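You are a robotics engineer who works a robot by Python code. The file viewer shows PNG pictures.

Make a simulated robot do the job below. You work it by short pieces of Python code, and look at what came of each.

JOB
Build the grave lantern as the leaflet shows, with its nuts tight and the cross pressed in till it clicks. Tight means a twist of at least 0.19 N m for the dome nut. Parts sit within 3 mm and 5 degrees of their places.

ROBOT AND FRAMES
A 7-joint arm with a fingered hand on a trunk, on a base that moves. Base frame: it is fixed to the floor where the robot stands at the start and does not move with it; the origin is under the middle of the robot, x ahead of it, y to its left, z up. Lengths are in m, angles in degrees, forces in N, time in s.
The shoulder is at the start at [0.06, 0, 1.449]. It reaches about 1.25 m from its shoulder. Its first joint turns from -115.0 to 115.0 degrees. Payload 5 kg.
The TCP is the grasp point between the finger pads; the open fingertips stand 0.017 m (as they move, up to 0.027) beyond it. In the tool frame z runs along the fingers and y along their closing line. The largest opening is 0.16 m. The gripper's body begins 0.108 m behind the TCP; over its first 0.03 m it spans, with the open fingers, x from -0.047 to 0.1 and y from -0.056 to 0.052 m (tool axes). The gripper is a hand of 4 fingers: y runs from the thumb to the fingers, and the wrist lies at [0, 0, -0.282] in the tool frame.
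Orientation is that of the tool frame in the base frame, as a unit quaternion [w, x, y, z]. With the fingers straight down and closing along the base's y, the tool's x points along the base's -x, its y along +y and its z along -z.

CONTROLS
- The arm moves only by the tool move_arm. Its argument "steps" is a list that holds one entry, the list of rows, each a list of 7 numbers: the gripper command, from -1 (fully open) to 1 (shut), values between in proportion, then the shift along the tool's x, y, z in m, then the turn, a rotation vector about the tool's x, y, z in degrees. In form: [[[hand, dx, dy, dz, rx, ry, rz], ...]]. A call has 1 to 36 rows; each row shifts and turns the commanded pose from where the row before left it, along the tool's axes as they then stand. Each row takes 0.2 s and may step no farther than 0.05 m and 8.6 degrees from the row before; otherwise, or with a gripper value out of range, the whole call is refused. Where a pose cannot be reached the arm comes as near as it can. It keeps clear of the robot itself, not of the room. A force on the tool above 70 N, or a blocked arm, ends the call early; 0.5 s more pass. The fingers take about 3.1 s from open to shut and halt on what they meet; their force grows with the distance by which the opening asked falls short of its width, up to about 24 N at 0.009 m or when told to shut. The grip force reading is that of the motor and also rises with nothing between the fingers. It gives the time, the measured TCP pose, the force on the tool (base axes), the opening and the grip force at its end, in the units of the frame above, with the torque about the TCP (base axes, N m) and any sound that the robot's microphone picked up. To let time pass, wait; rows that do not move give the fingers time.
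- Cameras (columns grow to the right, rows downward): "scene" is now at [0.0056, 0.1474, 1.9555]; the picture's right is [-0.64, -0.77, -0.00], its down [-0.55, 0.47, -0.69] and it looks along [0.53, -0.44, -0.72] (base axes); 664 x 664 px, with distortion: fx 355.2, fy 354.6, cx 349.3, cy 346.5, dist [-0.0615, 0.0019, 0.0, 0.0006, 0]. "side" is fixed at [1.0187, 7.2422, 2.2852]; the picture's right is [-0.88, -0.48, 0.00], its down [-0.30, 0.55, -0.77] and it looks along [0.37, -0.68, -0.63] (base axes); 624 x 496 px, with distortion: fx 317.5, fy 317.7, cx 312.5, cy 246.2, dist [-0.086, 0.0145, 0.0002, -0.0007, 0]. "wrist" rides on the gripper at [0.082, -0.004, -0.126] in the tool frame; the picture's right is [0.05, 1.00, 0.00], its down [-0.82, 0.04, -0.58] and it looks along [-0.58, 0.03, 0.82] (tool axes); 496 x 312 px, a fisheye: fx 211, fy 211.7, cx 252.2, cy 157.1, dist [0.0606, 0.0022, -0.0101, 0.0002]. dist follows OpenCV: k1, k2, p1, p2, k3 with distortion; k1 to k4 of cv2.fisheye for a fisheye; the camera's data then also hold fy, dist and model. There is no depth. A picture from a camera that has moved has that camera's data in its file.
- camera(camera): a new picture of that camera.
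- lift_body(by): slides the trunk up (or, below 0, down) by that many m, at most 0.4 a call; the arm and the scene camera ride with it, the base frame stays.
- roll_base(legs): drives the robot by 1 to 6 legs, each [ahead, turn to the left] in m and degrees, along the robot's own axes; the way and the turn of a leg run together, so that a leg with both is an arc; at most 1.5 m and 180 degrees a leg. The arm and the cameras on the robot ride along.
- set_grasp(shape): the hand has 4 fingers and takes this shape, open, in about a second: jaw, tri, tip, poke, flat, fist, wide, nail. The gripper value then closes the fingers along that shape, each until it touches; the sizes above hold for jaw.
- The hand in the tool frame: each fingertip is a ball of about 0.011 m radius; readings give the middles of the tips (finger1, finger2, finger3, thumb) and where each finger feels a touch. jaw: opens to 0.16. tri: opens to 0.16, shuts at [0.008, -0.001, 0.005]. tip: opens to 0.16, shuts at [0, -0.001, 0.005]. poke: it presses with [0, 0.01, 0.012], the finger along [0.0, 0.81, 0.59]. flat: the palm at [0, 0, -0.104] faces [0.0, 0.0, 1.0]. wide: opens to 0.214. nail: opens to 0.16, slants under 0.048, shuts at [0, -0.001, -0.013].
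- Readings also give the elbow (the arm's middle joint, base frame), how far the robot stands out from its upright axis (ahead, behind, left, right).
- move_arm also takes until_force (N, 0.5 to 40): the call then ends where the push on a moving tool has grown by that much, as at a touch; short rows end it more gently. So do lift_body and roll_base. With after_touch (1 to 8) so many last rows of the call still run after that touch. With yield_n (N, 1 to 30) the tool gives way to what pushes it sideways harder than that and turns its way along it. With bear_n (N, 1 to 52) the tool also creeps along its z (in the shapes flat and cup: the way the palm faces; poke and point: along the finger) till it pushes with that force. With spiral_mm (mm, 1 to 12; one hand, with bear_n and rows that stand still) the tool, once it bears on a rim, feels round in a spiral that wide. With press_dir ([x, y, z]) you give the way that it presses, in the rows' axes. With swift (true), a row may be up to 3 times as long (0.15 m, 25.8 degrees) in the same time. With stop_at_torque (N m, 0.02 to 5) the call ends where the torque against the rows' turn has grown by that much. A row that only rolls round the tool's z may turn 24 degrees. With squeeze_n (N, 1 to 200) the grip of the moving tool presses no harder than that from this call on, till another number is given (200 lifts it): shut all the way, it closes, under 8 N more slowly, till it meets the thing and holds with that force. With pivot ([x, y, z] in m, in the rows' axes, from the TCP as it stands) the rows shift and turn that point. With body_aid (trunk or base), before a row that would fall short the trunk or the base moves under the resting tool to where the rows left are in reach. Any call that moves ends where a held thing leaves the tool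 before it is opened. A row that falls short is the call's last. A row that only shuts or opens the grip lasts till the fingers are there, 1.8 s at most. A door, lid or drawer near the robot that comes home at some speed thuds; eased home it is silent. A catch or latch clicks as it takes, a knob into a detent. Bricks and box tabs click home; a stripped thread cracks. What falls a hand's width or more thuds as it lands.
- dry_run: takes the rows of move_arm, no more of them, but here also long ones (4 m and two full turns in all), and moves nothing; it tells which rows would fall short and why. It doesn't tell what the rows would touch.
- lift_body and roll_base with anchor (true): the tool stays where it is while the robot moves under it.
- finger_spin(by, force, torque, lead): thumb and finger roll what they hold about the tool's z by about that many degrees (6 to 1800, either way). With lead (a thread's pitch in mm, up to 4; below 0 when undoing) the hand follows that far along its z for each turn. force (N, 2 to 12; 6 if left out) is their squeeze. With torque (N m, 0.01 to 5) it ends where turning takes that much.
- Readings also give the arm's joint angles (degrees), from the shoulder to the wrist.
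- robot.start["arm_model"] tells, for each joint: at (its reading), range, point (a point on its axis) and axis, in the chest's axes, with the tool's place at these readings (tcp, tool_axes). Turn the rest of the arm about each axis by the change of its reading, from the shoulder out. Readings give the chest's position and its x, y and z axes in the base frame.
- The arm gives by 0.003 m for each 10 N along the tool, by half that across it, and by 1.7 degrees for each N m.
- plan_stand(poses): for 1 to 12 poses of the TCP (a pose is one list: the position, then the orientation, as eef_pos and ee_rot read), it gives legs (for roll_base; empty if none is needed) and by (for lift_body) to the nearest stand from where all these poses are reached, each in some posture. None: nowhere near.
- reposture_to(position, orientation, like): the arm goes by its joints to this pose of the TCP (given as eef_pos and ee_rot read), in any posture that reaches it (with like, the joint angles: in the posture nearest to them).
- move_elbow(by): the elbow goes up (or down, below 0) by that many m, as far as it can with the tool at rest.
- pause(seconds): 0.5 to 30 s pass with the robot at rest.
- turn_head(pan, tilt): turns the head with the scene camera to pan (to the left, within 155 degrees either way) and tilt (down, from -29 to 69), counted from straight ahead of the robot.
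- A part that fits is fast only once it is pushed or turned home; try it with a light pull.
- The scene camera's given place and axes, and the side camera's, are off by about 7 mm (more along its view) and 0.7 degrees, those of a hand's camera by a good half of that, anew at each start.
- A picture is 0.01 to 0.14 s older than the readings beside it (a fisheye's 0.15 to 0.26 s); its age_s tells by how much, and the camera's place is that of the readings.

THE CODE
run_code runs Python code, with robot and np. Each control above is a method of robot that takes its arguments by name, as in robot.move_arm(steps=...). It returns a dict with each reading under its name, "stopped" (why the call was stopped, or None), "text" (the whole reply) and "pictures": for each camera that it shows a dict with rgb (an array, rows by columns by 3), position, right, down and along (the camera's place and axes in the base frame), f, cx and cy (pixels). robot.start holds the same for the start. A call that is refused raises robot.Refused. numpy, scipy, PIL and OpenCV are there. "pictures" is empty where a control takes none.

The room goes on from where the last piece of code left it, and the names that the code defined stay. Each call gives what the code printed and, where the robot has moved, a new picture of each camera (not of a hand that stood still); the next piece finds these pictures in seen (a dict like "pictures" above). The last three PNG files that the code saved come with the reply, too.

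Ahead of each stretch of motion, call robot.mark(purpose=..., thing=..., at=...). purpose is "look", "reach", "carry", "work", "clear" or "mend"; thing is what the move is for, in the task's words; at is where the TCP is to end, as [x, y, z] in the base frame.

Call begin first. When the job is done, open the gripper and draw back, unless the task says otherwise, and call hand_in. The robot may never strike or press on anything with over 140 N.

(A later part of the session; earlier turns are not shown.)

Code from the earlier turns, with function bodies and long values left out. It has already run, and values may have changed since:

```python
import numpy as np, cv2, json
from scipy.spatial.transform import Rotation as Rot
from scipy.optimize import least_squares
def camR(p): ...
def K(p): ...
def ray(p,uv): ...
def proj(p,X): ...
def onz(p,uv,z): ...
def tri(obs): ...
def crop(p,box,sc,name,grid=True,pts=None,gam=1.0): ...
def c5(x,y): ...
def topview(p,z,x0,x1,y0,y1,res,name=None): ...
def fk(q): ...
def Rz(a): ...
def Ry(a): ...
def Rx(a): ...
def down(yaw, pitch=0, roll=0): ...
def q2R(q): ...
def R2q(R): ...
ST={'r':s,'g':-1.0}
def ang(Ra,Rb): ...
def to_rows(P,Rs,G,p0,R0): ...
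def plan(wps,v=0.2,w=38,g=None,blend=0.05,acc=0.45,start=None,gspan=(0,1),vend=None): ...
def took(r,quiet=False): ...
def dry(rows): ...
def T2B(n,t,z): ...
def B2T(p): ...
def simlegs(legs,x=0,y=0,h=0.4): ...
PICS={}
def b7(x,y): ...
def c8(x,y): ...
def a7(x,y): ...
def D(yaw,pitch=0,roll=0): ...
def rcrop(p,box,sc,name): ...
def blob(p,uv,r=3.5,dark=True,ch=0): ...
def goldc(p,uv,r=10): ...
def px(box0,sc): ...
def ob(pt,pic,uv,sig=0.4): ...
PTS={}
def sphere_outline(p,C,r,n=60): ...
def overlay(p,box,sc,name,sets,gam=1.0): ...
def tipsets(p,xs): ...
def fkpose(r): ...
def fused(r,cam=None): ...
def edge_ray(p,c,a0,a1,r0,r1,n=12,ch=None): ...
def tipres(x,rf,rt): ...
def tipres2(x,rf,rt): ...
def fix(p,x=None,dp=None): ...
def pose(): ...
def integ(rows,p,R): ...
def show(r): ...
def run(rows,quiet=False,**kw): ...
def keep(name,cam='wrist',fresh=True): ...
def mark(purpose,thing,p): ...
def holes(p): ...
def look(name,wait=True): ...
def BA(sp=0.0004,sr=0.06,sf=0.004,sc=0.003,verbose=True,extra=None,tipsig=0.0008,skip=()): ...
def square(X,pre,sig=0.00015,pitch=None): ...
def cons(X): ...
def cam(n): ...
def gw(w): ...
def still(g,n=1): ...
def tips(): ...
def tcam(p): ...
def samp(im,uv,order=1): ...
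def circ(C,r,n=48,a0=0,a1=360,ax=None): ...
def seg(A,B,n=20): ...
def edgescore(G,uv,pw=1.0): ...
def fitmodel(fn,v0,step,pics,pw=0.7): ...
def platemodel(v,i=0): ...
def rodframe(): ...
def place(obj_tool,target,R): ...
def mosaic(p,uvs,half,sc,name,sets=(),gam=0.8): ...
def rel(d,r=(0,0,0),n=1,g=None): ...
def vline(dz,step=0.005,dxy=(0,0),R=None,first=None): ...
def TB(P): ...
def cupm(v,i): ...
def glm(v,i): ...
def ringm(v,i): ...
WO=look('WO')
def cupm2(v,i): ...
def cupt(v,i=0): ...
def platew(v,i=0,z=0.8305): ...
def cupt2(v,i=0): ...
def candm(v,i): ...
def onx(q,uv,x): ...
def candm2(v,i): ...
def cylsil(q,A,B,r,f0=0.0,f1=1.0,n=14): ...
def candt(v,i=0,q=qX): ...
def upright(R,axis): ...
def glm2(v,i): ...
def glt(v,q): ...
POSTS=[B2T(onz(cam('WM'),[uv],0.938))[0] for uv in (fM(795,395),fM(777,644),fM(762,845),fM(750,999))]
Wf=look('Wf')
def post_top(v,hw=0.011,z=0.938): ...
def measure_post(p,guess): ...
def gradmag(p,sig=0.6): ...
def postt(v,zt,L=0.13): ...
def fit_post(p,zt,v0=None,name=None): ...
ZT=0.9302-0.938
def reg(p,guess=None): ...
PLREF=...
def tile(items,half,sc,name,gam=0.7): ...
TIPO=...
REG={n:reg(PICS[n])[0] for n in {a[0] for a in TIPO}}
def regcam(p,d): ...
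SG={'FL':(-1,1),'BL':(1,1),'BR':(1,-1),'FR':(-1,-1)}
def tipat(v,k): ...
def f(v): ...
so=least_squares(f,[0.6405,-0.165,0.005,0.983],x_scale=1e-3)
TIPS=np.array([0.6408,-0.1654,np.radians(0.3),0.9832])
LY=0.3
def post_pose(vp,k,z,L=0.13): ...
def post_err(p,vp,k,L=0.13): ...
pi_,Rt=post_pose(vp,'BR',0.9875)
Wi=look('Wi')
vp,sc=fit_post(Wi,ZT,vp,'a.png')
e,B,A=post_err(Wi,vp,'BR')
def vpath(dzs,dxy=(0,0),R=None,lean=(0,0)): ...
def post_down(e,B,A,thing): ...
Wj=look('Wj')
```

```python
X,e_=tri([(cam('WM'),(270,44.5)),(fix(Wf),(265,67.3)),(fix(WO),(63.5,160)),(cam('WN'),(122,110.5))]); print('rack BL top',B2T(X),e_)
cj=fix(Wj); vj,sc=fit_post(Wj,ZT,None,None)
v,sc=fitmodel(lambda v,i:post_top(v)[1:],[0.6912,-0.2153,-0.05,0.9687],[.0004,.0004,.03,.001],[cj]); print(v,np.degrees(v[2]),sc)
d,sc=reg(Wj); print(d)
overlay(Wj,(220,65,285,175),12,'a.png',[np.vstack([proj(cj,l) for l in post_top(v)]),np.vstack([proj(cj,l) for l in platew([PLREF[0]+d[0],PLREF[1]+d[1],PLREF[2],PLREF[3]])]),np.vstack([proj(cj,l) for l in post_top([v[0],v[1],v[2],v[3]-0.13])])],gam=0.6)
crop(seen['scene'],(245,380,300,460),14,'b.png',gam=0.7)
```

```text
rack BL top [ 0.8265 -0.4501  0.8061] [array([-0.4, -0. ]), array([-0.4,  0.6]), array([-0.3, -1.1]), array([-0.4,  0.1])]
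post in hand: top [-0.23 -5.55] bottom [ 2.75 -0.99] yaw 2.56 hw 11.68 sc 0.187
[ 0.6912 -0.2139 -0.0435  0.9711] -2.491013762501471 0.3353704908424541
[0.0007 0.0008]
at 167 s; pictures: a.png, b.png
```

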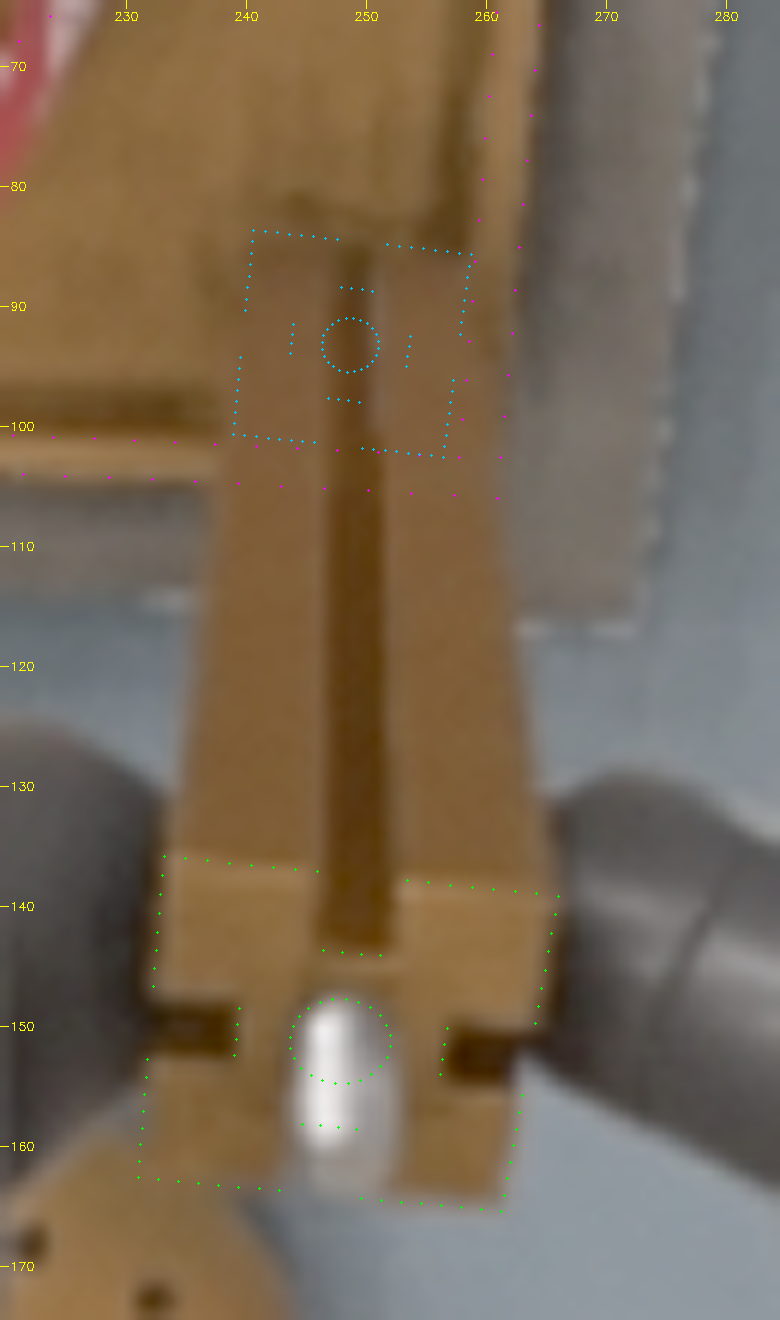

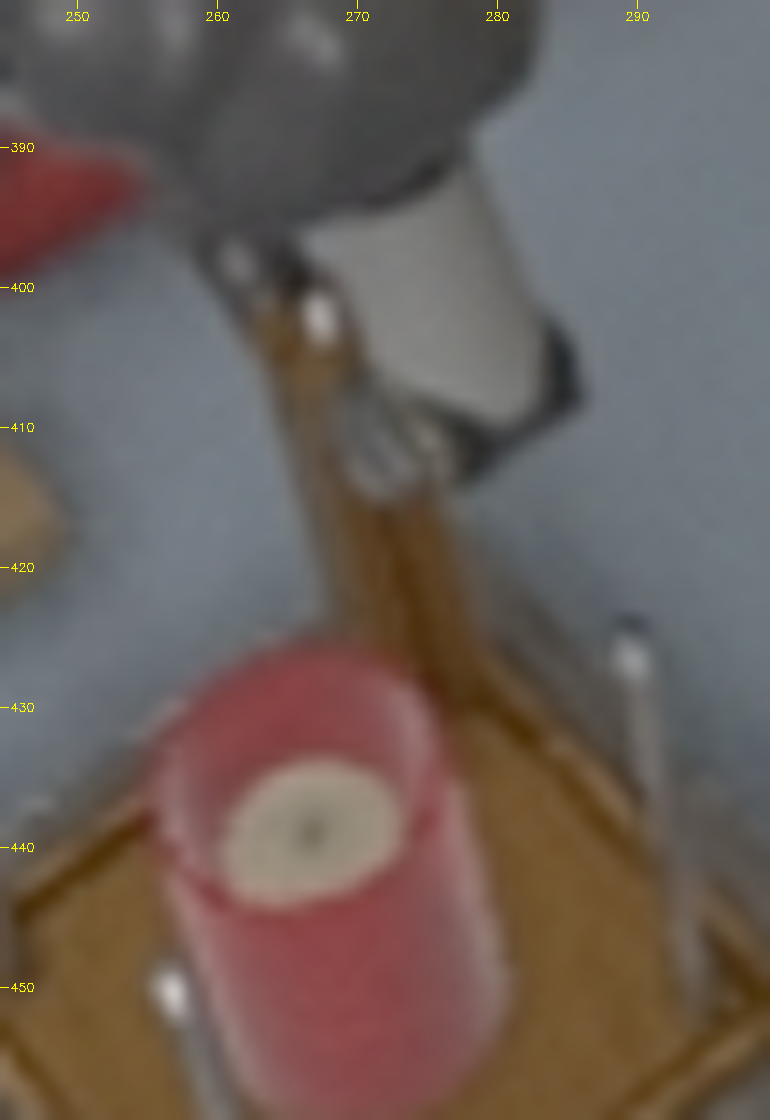

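```python
mark('carry','first post',Wj['tp']+[0,0,-0.006])
run(rel([0.0004,0,0],[0,0,-3.2],n=3)+still(ST['g'],7),bear_n=3)
Wk=look('Wk'); show(ST['r']); ck=fix(Wk)
v,sc=fitmodel(lambda v,i:post_top(v)[1:],[0.6912,-0.2145,0,Wk['tp'][2]+0.009],[.0004,.0004,.03,.001],[ck]); print(v,np.degrees(v[2]),sc)
overlay(Wk,(220,65,285,175),10,'a.png',[np.vstack([proj(ck,l) for l in post_top(v)])],gam=0.6)
```

```text
t 168.7 ntz [ 0.6927 -0.2158  0.9605] ypr [-86.4   -0.47   0.77] F [ 4.5 -0.   1.2] M [ 0.04 -0.06  0.01] w 0.0176 gf 15.6 q [21.6, 34.2, 18.4, 129.0, -29.4, 19.8, 14.9]  
   | mean force: [3.21, -1.19, 1.7]
   | touch: [-, [-0.0006, 0.0094, 0.0049], -, [-0.0002, -0.0079, 0.0016]]
t 169.2 ntz [ 0.6926 -0.2156  0.9605] ypr [-86.4   -0.49   0.79] F [4.4 0.6 1.8] M [-0.01 -0.04 -0.02] w 0.0176 gf 16.0 q [21.6, 34.2, 18.4, 129.0, -29.4, 19.8, 14.9]  
   | mean force: [3.71, -0.72, 0.71]
   | touch: [-, [0.0002, 0.0087, 0.005], -, [-0.0008, -0.0075, 0.0022]]
[ 0.6911 -0.2142  0.012   0.9719] 0.687877321476766 0.32609420045485027
at 169 s; pictures: scene, wrist, side, a.png
```

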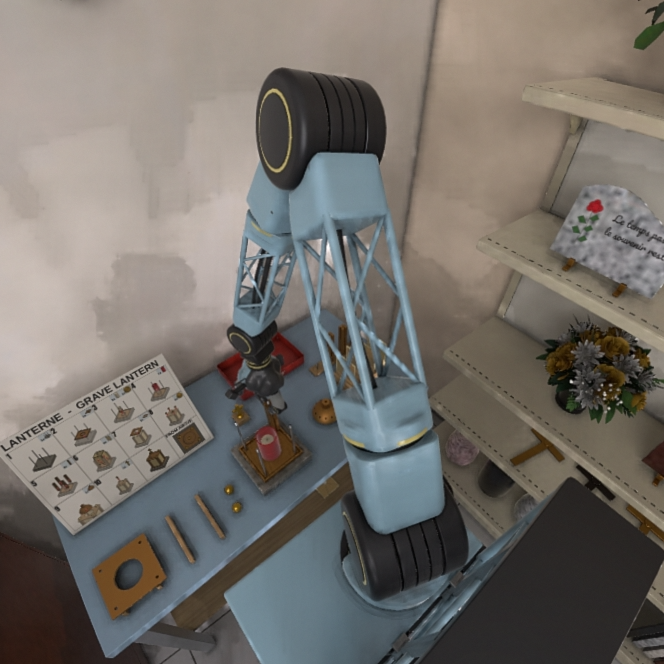

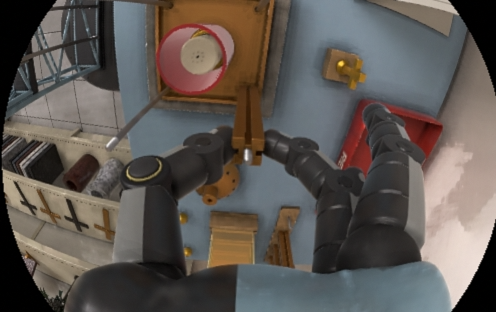

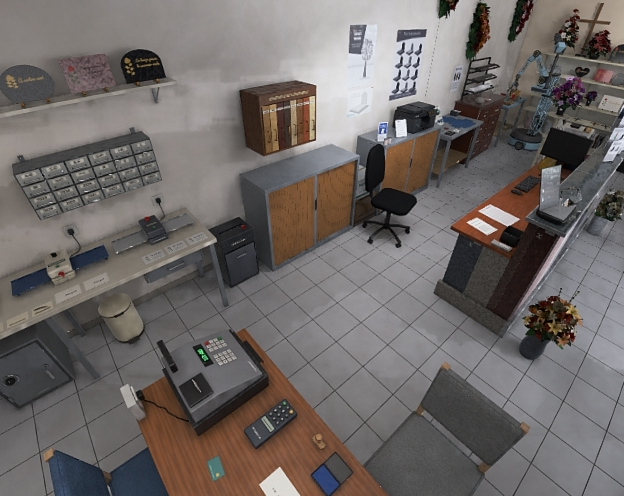

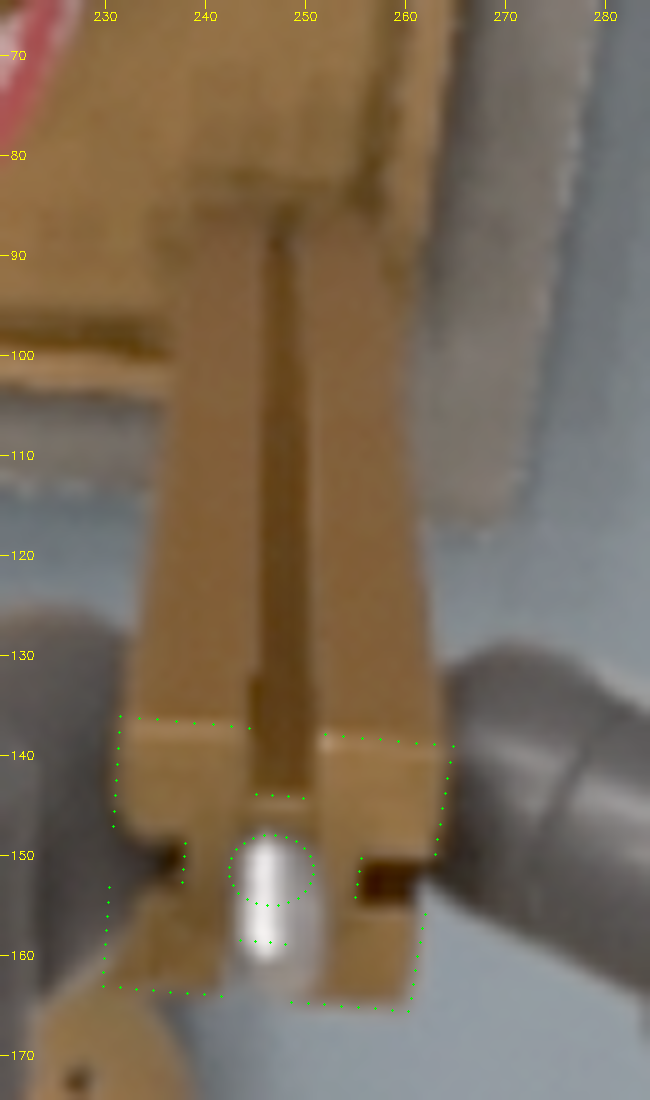

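```python
mark('carry','first post',Wk['tp']+[0,0,-0.006])
run(rel([0.0004,0.0004,-0.0025],[0,0.4,0])+rel([0.0005,0.0003,0],[0,0.5,0])+still(ST['g'],1))
run(vline(-0.012,0.0015),until_force=4)
Wl=look('Wl'); show(ST['r']); cl=fix(Wl)
v,sc=fitmodel(lambda v,i:post_top(v)[1:],[0.6912,-0.2145,0,Wl['tp'][2]+0.009],[.0004,.0004,.03,.001],[cl]); print(v,np.degrees(v[2]),sc)
overlay(Wl,(220,65,285,175),10,'a.png',[np.vstack([proj(cl,l) for l in post_top(v)])],gam=0.6)
```

```text
t 170.0 ntz [ 0.6931 -0.215   0.9631] ypr [-86.25  -1.39   0.74] F [ 3.2 -1.9 -1.6] M [ 0.01 -0.04  0.01] w 0.0175 gf 16.2 q [23.0, 34.4, 19.7, 128.8, -28.7, 20.3, 13.6]  
   | touch: [-, [0.0003, 0.01, 0.0056], -, [0.0007, -0.0074, 0.0019]]
t 171.2 ntz [ 0.6926 -0.215   0.9602] ypr [-86.08  -1.31   0.71] F [ 2.4 -4.1 -2.3] M [-0.   -0.03 -0.02] w 0.0175 gf 16.3 q [22.9, 34.5, 19.5, 128.8, -28.7, 20.1, 13.6] STOP stopped in row 3: the force on the tool changed by as much as was asked; the commanded pose now lies on the row's line, as far along as the tool got
   | touch: [-, [-0.0001, 0.0093, 0.0047], -, [0.0003, -0.008, 0.0029]]
   | stopped in row 3: the force on the tool changed by as much as was asked; the commanded pose now lies on the row's line, as far along as the tool got
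t 171.7 ntz [ 0.6923 -0.2147  0.9602] ypr [-86.07  -1.34   0.68] F [ 3.1 -2.5 -2.1] M [-0.   -0.06  0.  ] w 0.0175 gf 16.1 q [22.9, 34.6, 19.5, 128.8, -28.7, 20.1, 13.6]  
   | mean force: [1.65, -3.48, -1.48]
   | touch: [-, [0.0, 0.0089, 0.0053], -, [0.0003, -0.0077, 0.002]]
[ 0.6908 -0.214   0.0389  0.9706] 2.2311231813701085 0.3161404597629564
at 172 s; pictures: scene, wrist, side, a.png
```

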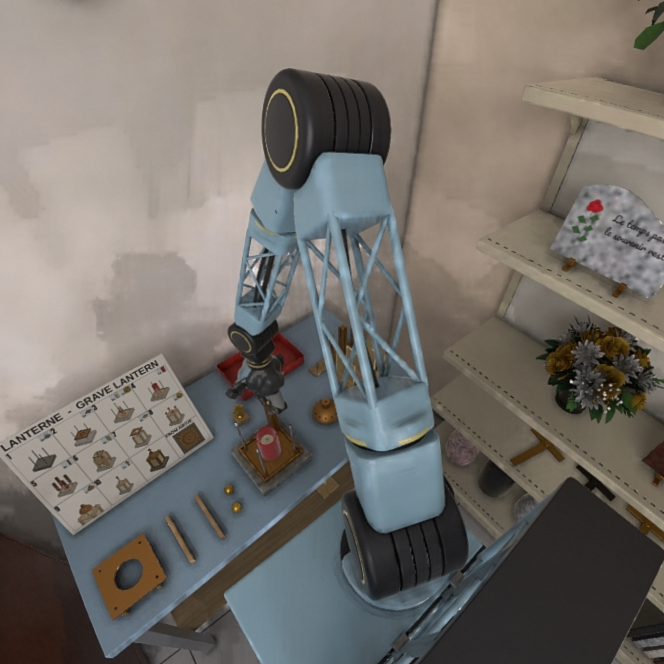

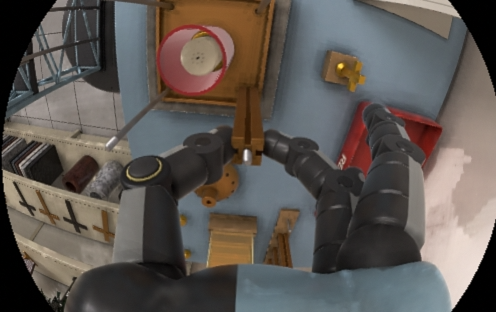

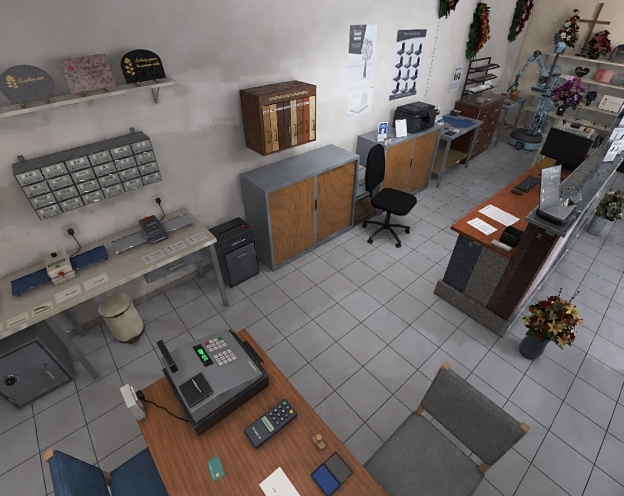

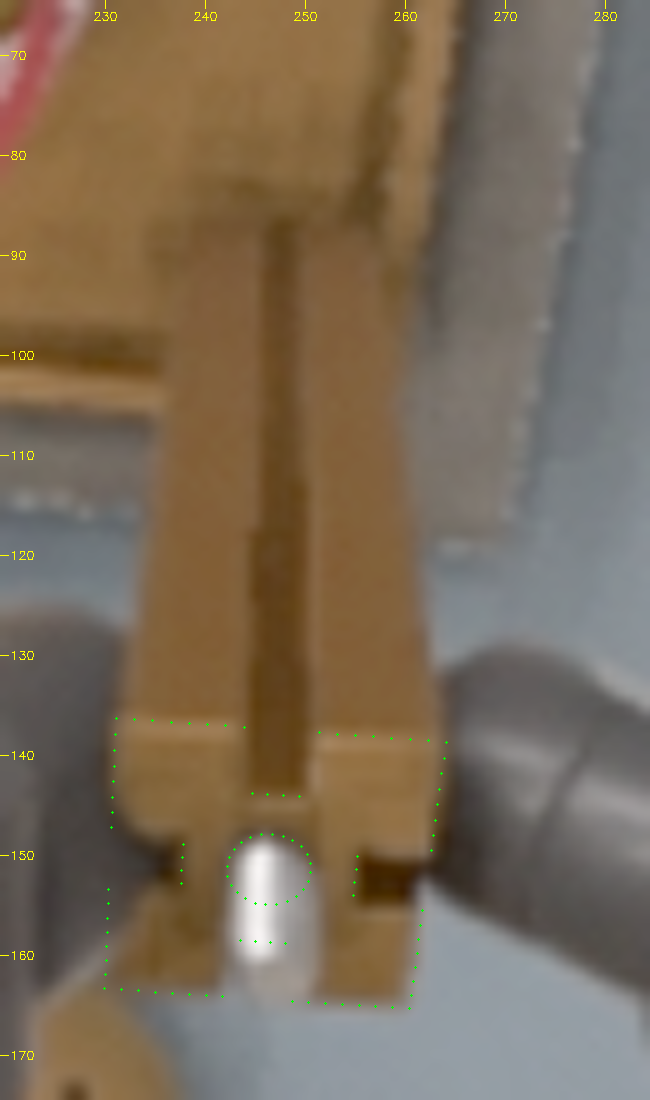

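```python
mark('carry','first post',Wl['tp']+[0,0,-0.006])
run(rel([0,0,0],[0,0,2.4],n=8)+still(ST['g'],4),bear_n=4)
Wm=look('Wm'); show(ST['r']); cm_=fix(Wm)
v,sc=fitmodel(lambda v,i:post_top(v)[1:],[0.6912,-0.2145,0,Wm['tp'][2]+0.009],[.0004,.0004,.03,.001],[cm_]); print(v,np.degrees(v[2]),sc)
overlay(Wm,(220,65,285,175),10,'a.png',[np.vstack([proj(cm_,l) for l in post_top(v)])],gam=0.6)
```

```text
t 174.5 ntz [ 0.6927 -0.2147  0.9555] ypr [-88.32  -1.25   0.66] F [ 3.6 -3.6  0. ] M [ 0.03 -0.02  0.02] w 0.0173 gf 16.4 q [21.8, 35.0, 18.3, 128.8, -28.2, 19.3, 15.5]  
   | mean force: [2.69, -4.15, 0.45]
   | touch: [-, [0.0001, 0.0089, 0.0054], -, [-0.0008, -0.0076, 0.0015]]
t 175.0 ntz [ 0.6925 -0.2147  0.9555] ypr [-88.3   -1.28   0.63] F [ 3.3 -3.1  0.1] M [-0.01 -0.04  0.02] w 0.0157 gf 15.8 q [21.8, 35.0, 18.3, 128.8, -28.2, 19.3, 15.5]  
   | mean force: [2.71, -4.04, 0.16]
   | touch: [-, [0.0003, 0.0089, 0.005], -, [-0.0007, -0.0078, 0.0017]]
[ 0.691  -0.2145  0.0069  0.965 ] 0.39672946172242507 0.31723376568716705
at 175 s; pictures: scene, wrist, side, a.png
```

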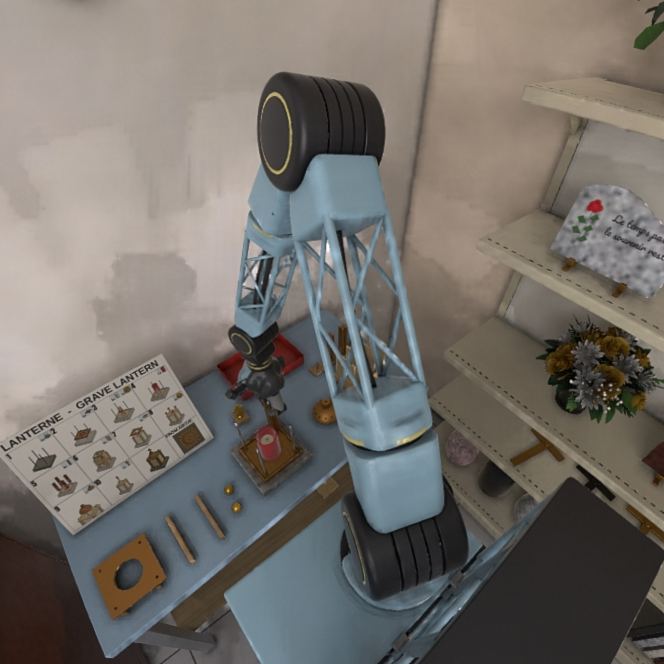

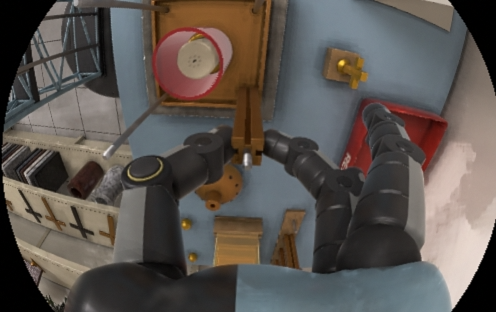

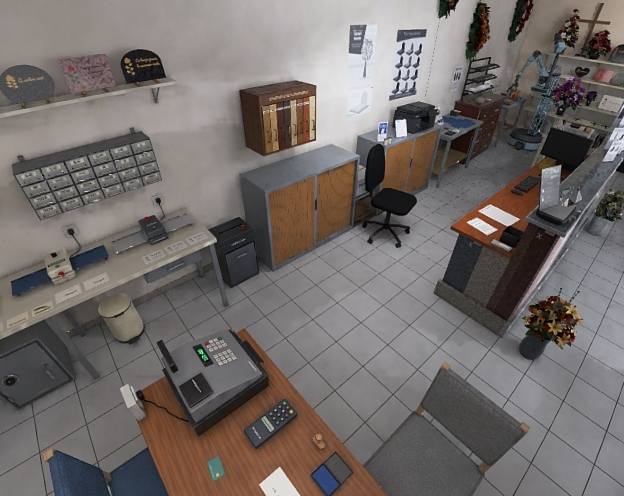

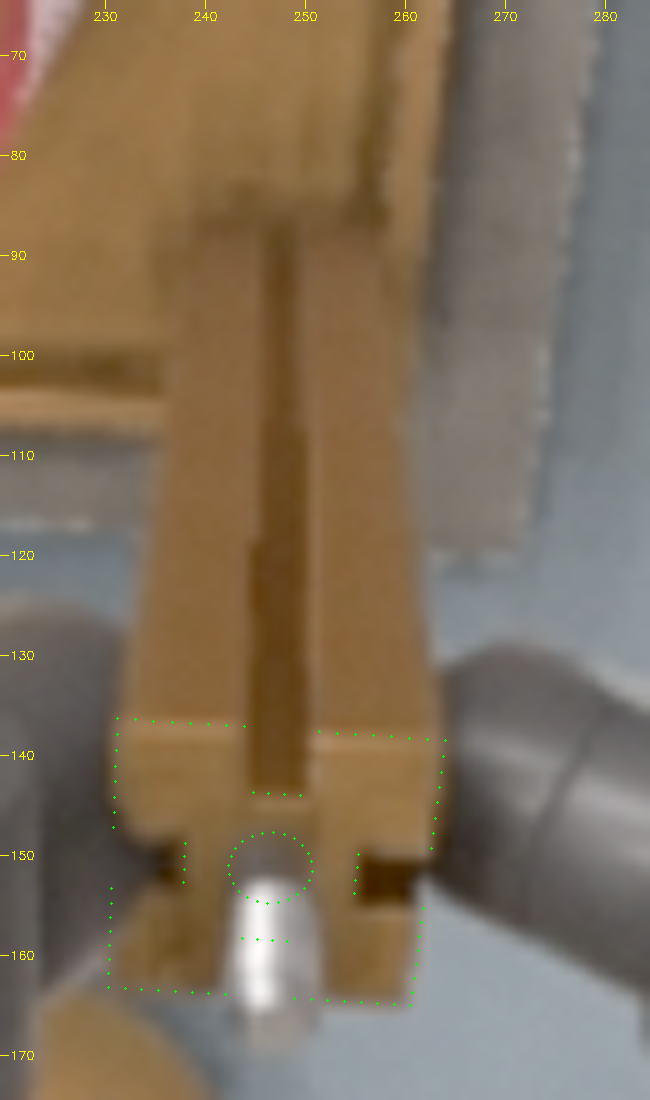

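```python
def fetch_post(i,thing,first_rise=True):
    global ZT
    p0,R0=pose(); pf=T2B(POSTS[i][0],POSTS[i][1],0.968)
    mark('reach',thing,pf)
    run(plan([([p0[0],p0[1],1.022],None),(pf+[0,0,0.045]+T2B(-0.01,0.02,0),D(270.3)),(pf,D(270.3))],v=0.22,acc=0.3,blend=[0.018,0.04],g=gw(0.042)))
    p=look('tmp'); v,sc,g=measure_post(p,POSTS[i])
    if sc<0.2 or np.linalg.norm(g[:2]-POSTS[i][:2])>0.004: print('NOT AS EXPECTED'); return None
    Rg=D(270.3); pg=place([0,-0.0008,0.005],T2B(g[0],g[1],0.925),Rg)
    mark('reach',thing,pg)
    run(plan([(pg+[0,0,0.018],Rg),(pg,Rg)],v=0.1,acc=0.2))
    p=look('tmp'); v,sc,g2=measure_post(p,g); tl=p['tR'].T@(TB([g2[0],g2[1],0.938])-p['tp']); print('tool',tl); ZT=tl[2]
    return tl if sc>0.2 else None
p0,R0=pose()
mark('clear','first post',p0+[0,0,0.06])
run(still(gw(0.042))); tips()
tl=fetch_post(1,'second post')
```

```text
t 177.2 ntz [ 0.6924 -0.2148  0.9555] ypr [-88.31  -1.28   0.57] F [-0.4 -0.3  0.2] M [0.05 0.02 0.02] w 0.0424 gf 0.0 q [22.0, 35.1, 18.5, 128.7, -28.1, 19.6, 15.3]  
   | mean force: [0.58, -0.89, -0.35]
tips [[0.03, 0.12, -0.0127], [0.0001, 0.0311, 0.006], [-0.0304, 0.1244, -0.0137], [0.0002, -0.0342, 0.0039]] {}
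t 180.6 ntz [ 0.8062 -0.536   0.9673] ypr [-89.81   0.16   0.02] F [-0.2 -0.2  0. ] M [0.   0.   0.01] w 0.0424 gf 0.0 q [44.8, 49.2, 21.6, 93.9, -24.9, 41.7, -14.4]  
post [ 0.807  -0.5354  0.938 ] [ 0.807  -0.5354] 1.0 0.304
t 182.4 ntz [ 0.8074 -0.5328  0.9305] ypr [-89.8    0.13  -0.01] F [ 0.2 -0.3 -0.1] M [-0.01  0.02 -0.01] w 0.0424 gf 0.0 q [44.5, 52.2, 21.4, 93.5, -27.1, 39.5, -12.7]  
post [ 0.8071 -0.5345  0.938 ] [ 0.807  -0.5344] 0.41 0.318
tool [-0.0014 -0.0004 -0.0068]
at 183 s; pictures: scene, wrist, side
```

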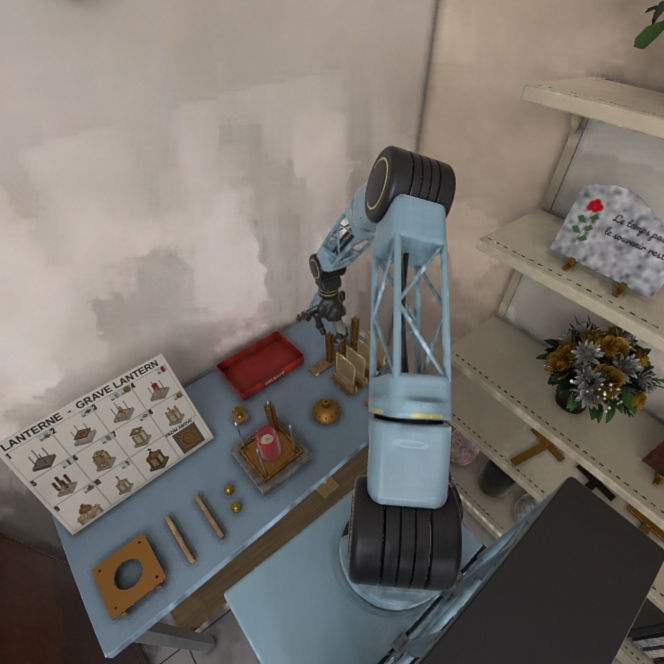

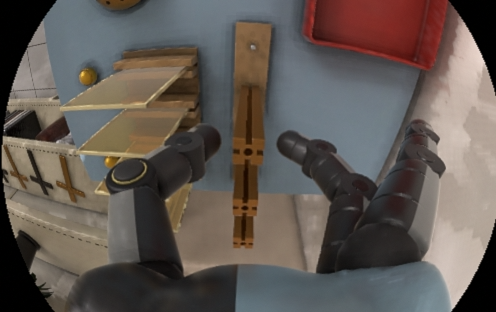

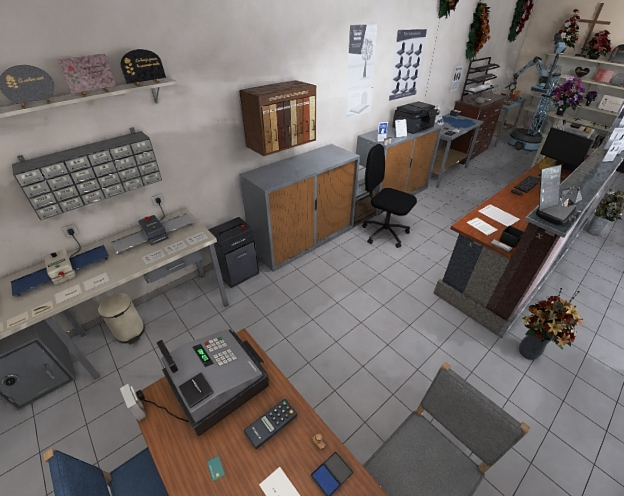

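```python
LP=0.132
def carry_post(tl,k,thing,name):
    global ZT
    rows=[]
    if np.hypot(tl[0],tl[1]+0.0005)>0.0006: rows+=rel([tl[0]+0.0001,tl[1]+0.0005,0],g=gw(0.034))
    run(rows+still(gw(0.005)),squeeze_n=11); 
    if ST['r']['gripper_force']<5: print('NO GRIP'); return None
    p0,R0=pose(); tp=tipat(TIPS,k); ph=T2B(tp[0]+0.001,tp[1]+0.001,0.9832+0.018+ZT+LP)
    mark('carry',thing,ph)
    run(plan([(p0+[0,0,0.185],None),(ph+[0,0,0.006]+T2B(0,-0.03,0),D(270.3)),(ph,D(270.3))],v=0.2,acc=0.3,blend=[0.1,0.02]))
    p=look(name); vp,sc=fit_post(p,ZT,None,'a.png'); return vp,sc
def postt(v,zt,L=LP):
    x,y,xb,yb,yaw,hw=v; A=np.array([x,y,zt]); B=np.array([xb,yb,zt+L]); ax=(B-A)/np.linalg.norm(B-A)
    R=Rot.align_vectors([ax],[[0,0,1]])[0].as_matrix()@Rz(np.degrees(yaw)); g=0.0022
    P=lambda o,a,b:o+R@np.array([a,b,0])
    return [circ(A,0.003,24,ax=R),seg(P(A,hw,-hw),P(A,hw,-g),8),seg(P(A,hw,g),P(A,hw,hw),8),seg(P(A,-hw,-hw),P(A,-hw,-g),8),seg(P(A,-hw,g),P(A,-hw,hw),8),
      seg(P(B,hw,-hw*.9),P(B,hw,-g*1.4),8),seg(P(B,hw,g*1.4),P(B,hw,hw*.9),8),
      seg(P(B,hw,-hw),P(A*.5+B*.5,hw,-hw),16),seg(P(B,hw,hw),P(A*.5+B*.5,hw,hw),16),seg(P(A*.5+B*.5,hw,-hw),P(A*.9+B*.1,hw,-hw),10),seg(P(A*.5+B*.5,hw,hw),P(A*.9+B*.1,hw,hw),10),
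      seg(P(A,0.006,-0.0015),P(A,0.006,0.0015),4),seg(P(A,-0.0015,0.006),P(A,0.0015,0.006),4),seg(P(A,-0.0015,-0.006),P(A,0.0015,-0.006),4)]
vp,sc=carry_post(tl,'FR','second post','Wn'); e,B,A=post_err(PICS['Wn'],vp,'FR',LP)
```

```text
t 184.6 ntz [ 0.8074 -0.5346  0.9308] ypr [-89.84   0.12   0.07] F [ 0.2 -0.   1. ] M [-0.02 -0.01  0.  ] w 0.0182 gf 10.6 q [44.6, 52.2, 21.3, 93.5, -27.1, 39.4, -12.7]  
   | touch: [-, [0.0005, 0.0108, 0.0059], -, [0.0, -0.0107, 0.0041]]
t 188.9 ntz [ 0.5921 -0.217   1.1268] ypr [-89.84  -0.01  -0.2 ] F [-0.3  0.7 -0.9] M [0.02 0.02 0.  ] w 0.0177 gf 10.9 q [42.9, 7.8, 37.4, 138.7, -8.1, 35.6, -2.3]  
   | touch: [-, [0.0005, 0.0114, 0.0061], -, [0.0008, -0.011, 0.004]]
post in hand: top [-0.86  0.97] bottom [ 1.31 -2.67] yaw 1.17 hw 11.06 sc 0.362
reg [-1.1  -0.43] 0.32 bottom [ 0.5887 -0.2153  1.0019] err mm [ 1.23 -0.77] lean mm [ 4.12 -2.42]
at 189 s; pictures: scene, wrist, side, a.png
```

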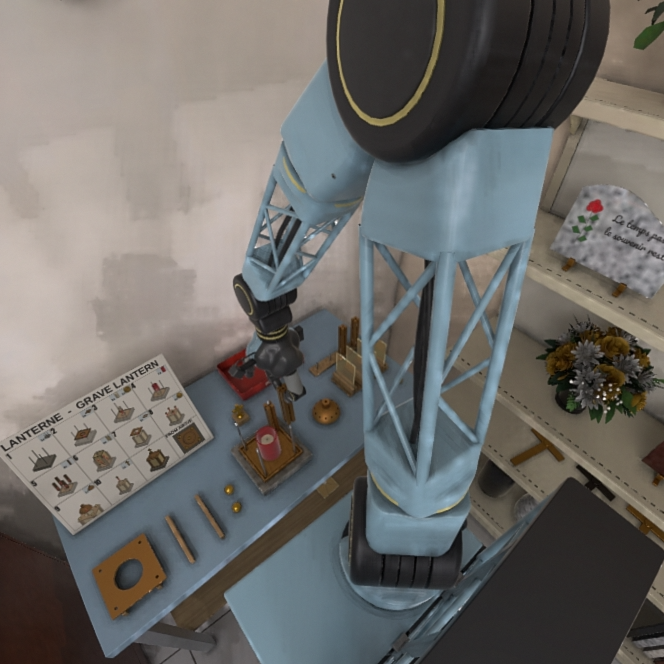

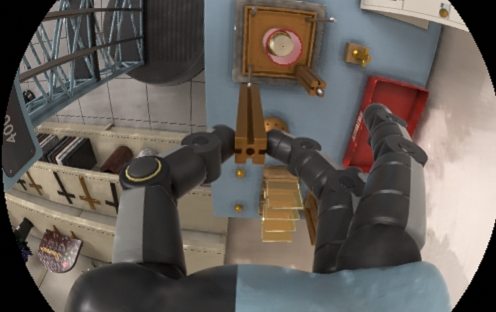

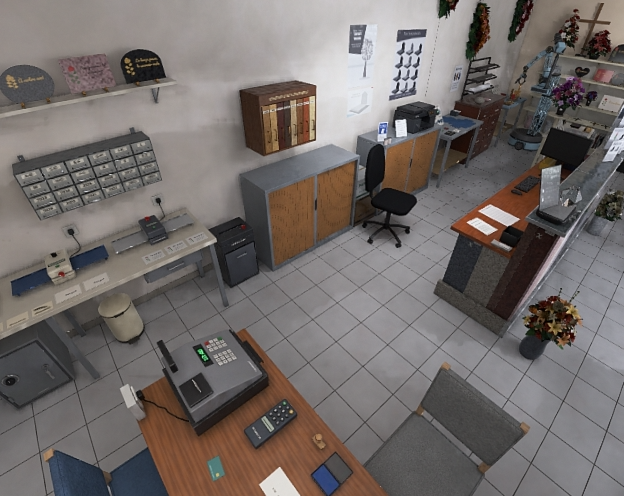

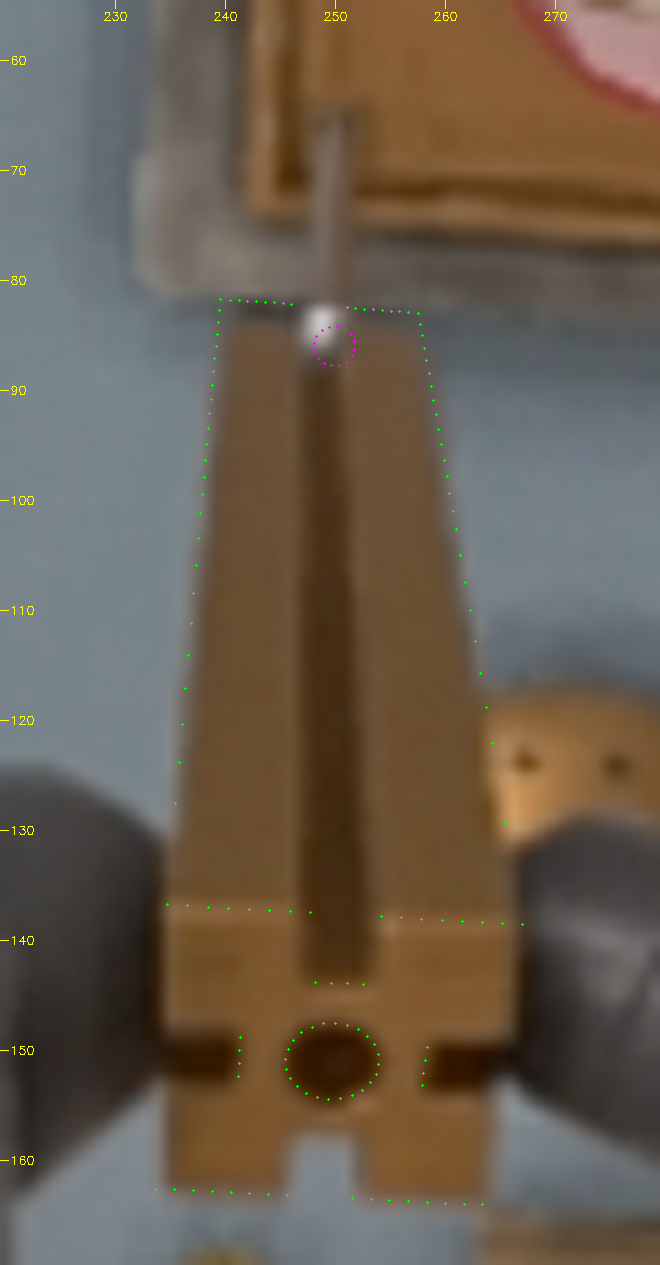

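```python
def chroma(p):
    q=dict(p); a=p['rgb'].astype(float); c=np.clip((a[...,0]-a[...,2])*1.6+90,0,255); q['rgb']=np.stack([c,c,c],-1); return q
def fit_post(p,zt,v0=None,name=None):
    q=tcam(p); qc=chroma(q); g=onz(q,[blob(p,(248.5,151.3) if v0 is None else proj(q,[v0[0],v0[1],zt])[0],5.5)],zt)[0]
    starts=[(g[0]+a,g[1]+b) for a in np.arange(-0.004,0.0041,0.001) for b in np.arange(-0.006,0.0061,0.0015)] if v0 is None else [tuple(v0[2:4])]
    G=gradmag(qc); sc0=[np.mean([edgescore(G,proj(q,l),0.7) for l in postt([g[0],g[1],a,b,0,0.011],zt)[5:9]]) for a,b in starts]
    a,b=starts[int(np.argmax(sc0))]
    v,sc=fitmodel(lambda v,i:[l for j,l in enumerate(postt(v,zt)) if (i==1 and j in(5,6,7,8)) or (i==0 and j not in (5,6))],[g[0],g[1],a,b,0,0.011],[.0003,.0003,.0005,.0005,.015,.0002],[q,qc])
    print('post in hand: top',(v[:2]*1e3).round(2),'bottom',(v[2:4]*1e3).round(2),'yaw',np.degrees(v[4]).round(2),'hw',round(v[5]*1e3,2),'sc',round(sc,3))
    if name: overlay(p,(220,55,280,170),10,name,[np.vstack([proj(q,l) for l in postt(v,zt)]),np.vstack([proj(fix(p),circ(TB(tipat(TIPS,k)),.0025,16)) for k in SG])],gam=0.8)
    return v,sc
fit_post(Wi,-0.0078); vp,sc=fit_post(PICS['Wn'],ZT,None,'b.png'); e,B,A=post_err(PICS['Wn'],vp,'FR',LP)
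def post_hover(vp,k,thing,name):
    d,_=reg(PICS[name]); 
    A=np.array([vp[0],vp[1],ZT]); B=np.array([vp[2],vp[3],ZT+LP]); Rt=upright(D(270+0.6+np.degrees(vp[4])),B-A); tp=tipat(TIPS,k)+[d[0],d[1],0.0035]
    pi_=place(B,TB(tp),Rt); mark('carry',thing,pi_)
    run(plan([(pi_,Rt)],v=0.05,acc=0.08,w=5))
    p=look(name+'2'); vp,sc=fit_post(p,ZT,vp,'a.png'); return (vp,)+post_err(p,vp,k,LP)
if abs(vp[2]-vp[0])<0.003: vp,e,B,A=post_hover(vp,'FR','second post','Wn')
```

```text
post in hand: top [-0.55 -0.44] bottom [-2.4  -2.25] yaw 0.36 hw 11.07 sc 0.404
post in hand: top [-0.87  0.88] bottom [-1.53 -2.  ] yaw 0.94 hw 11.0 sc 0.439
reg [-1.1  -0.43] 0.32 bottom [ 0.5894 -0.2182  1.0019] err mm [0.55 2.08] lean mm [3.34 0.42]
t 190.7 ntz [ 0.5896 -0.2149  1.1146] ypr [-88.4   -0.39   1.01] F [-0.7 -0.5 -1.4] M [ 0.01  0.03 -0.02] w 0.0177 gf 10.7 q [42.8, 8.8, 37.1, 140.5, -8.9, 31.8, -3.1]  
   | touch: [-, [0.0001, 0.011, 0.0059], -, [0.0, -0.0113, 0.0042]]
post in hand: top [-0.84  0.96] bottom [-1.57 -2.2 ] yaw 0.82 hw 11.06 sc 0.409
reg [-0.29 -0.72] 0.33 bottom [ 0.5898 -0.2157  0.9887] err mm [ 0.95 -0.63] lean mm [ 0.76 -0.11]
at 191 s; pictures: scene, wrist, side, b.png, a.png
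```

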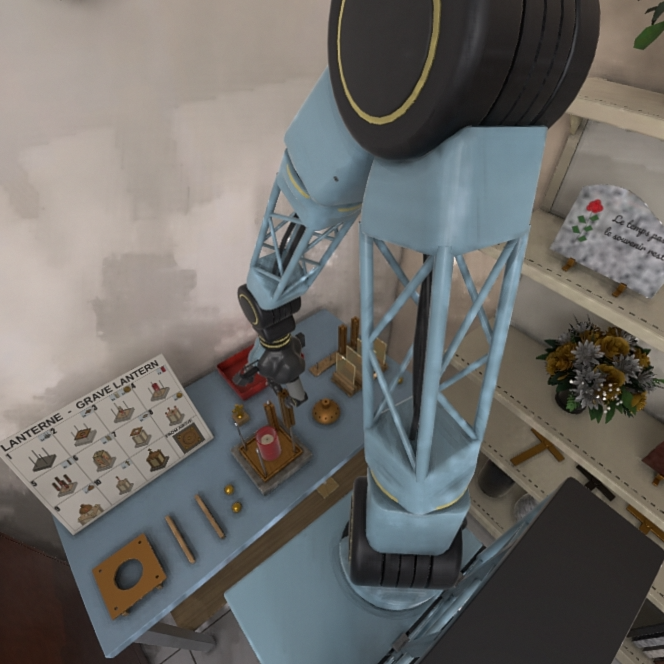

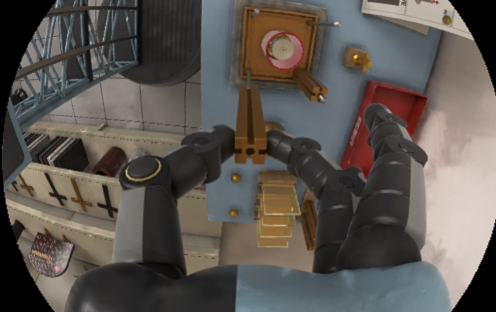

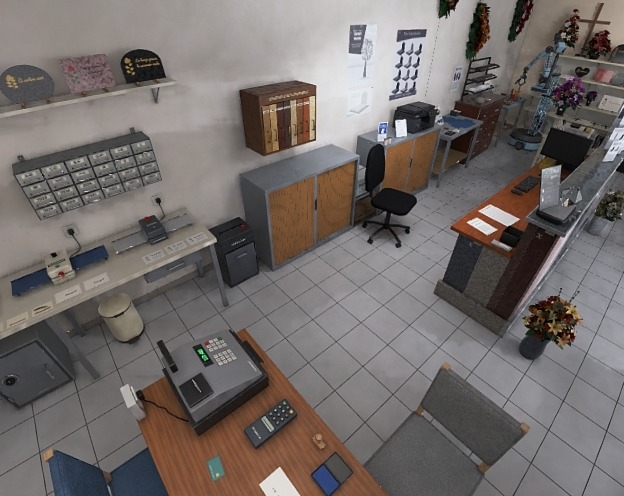

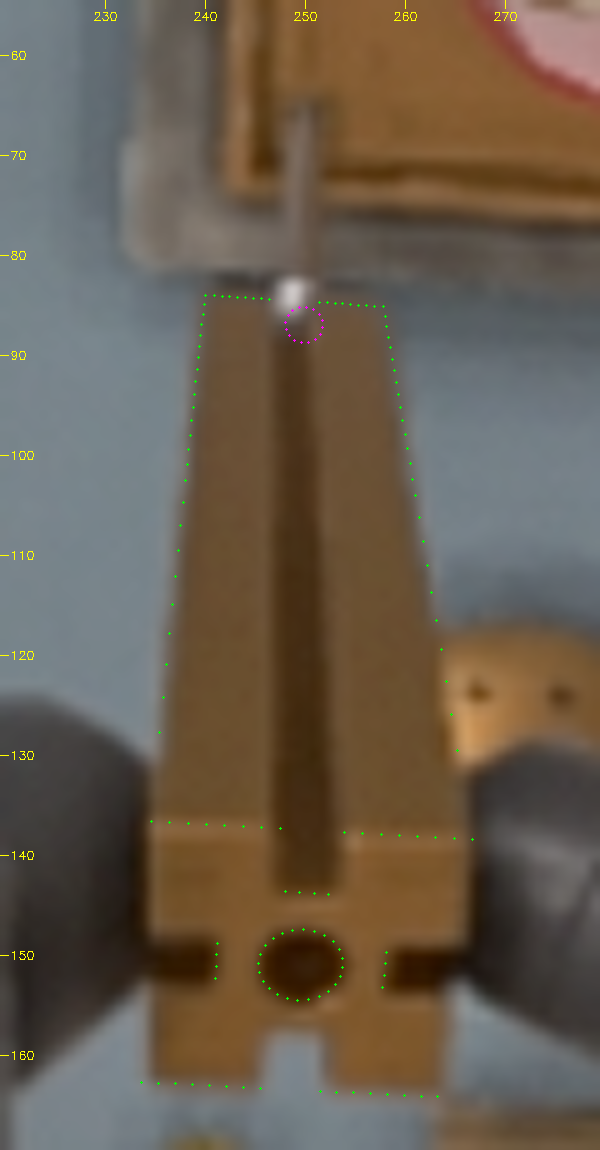

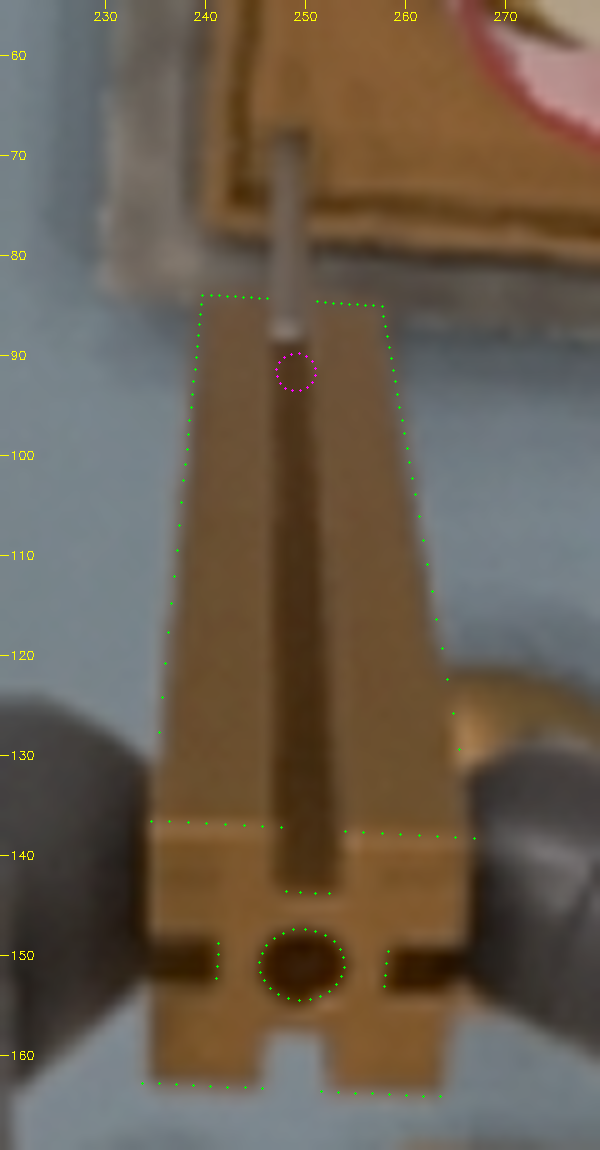

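```python
def rod_side(p,k,d):
    c=fix(p); tp=tipat(TIPS,k)+[d[0],d[1],0]
    def fn(v,i):
        A=TB([tp[0]+v[0],tp[1],0.85]); B=TB([tp[0]+v[0],tp[1],0.965]); return cylsil(c,A,B,v[1],0,1,30)
    v,sc=fitmodel(fn,[0,0.0025],[.0005,.0002],[c]); print('rod side offset mm',(v*1e3).round(2),round(sc,3)); return v[0]
p=PICS['Wn2']; d,_=reg(p); dn=rod_side(p,'FR',d)
d2,_=reg(Wi); rod_side(Wi,'BR',d2); d2,_=reg(PICS['Wn']); rod_side(PICS['Wn'],'FR',d2)
print(proj(fix(p),TB(B)),proj(fix(p),TB([B[0],B[1],0.9832])),proj(fix(p),TB(tipat(TIPS,'FR')+[d[0]+dn,d[1],0])))
```

```text
rod side offset mm [-0.84  1.75] 0.241
rod side offset mm [-0.38  2.62] 0.211
rod side offset mm [-1.21  2.14] 0.311
[[248.1025  92.9852]] [[248.0929  91.6869]] [[248.1414  92.1615]]
at 191 s; pictures: none, as the robot has not moved
```

```python
def post_thread(e,B,A,thing):
    tot=B[2]-0.8445; p0,R0=pose()
    mark('carry',thing,p0+[0,0,-tot])
    first=[0.001,0.001,0.002,0.002,0.002,0.003,0.004]; rest=tot-sum(first)
    r=run(vpath(first+[rest/27]*27,dxy=e,lean=-(A-B)[:2]*0.7),until_force=3.5)
    p=look('tmp'); show(ST['r']); return p
def post_state(p,k,name='a.png'):
    c=fix(p); tp=tipat(TIPS,k); z=p['tp'][2]-ZT
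    best=max((fitmodel(lambda v,i:post_top([v[0],v[1],v[2],z])[1:],[tp[0],tp[1],y0],[.0004,.0004,.02],[c]) for y0 in(-0.04,0,0.04)),key=lambda a:a[1])
    v,sc=best; print('post top',v[:2],'z(kin)',round(z,4),'yaw',np.degrees(v[2]).round(2),round(sc,3))
    overlay(p,(220,65,285,175),9,name,[np.vstack([proj(c,l) for l in post_top([v[0],v[1],v[2],z])])],gam=0.6)
    return np.degrees(v[2])
p=post_thread(np.array([0.0002,-0.0005]),B,A,'second post'); yw=post_state(p,'FR')
```

```text
t 193.2 ntz [ 0.5906 -0.2144  1.1044] ypr [-88.4   -0.37   1.19] F [0.1 0.  0. ] M [-0.01 -0.   -0.01] w 0.0179 gf 10.7 q [41.8, 10.0, 36.4, 140.7, -10.6, 30.5, -1.4] STOP stopped in row 7: the force on the tool changed by as much as was asked; the commanded pose now lies on the row's line, as far along as the tool got
   | touch: [-, [0.0002, 0.0103, 0.0059], -, [-0.0006, -0.0103, 0.0041]]
   | stopped in row 7: the force on the tool changed by as much as was asked; the commanded pose now lies on the row's line, as far along as the tool got
t 193.7 ntz [ 0.5904 -0.2143  1.1046] ypr [-88.38  -0.38   1.12] F [ 0.  -0.4 -0.1] M [-0.   -0.03 -0.02] w 0.0179 gf 10.9 q [41.8, 10.0, 36.4, 140.7, -10.6, 30.5, -1.4]  
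   | mean force: [0.17, -0.03, -0.13]
   | touch: [-, [-0.0006, 0.011, 0.0067], -, [-0.0003, -0.0102, 0.0036]]
post top [ 0.5913 -0.2152] z(kin) 1.1115 yaw 1.59 0.385
at 194 s; pictures: scene, wrist, side, a.png
```

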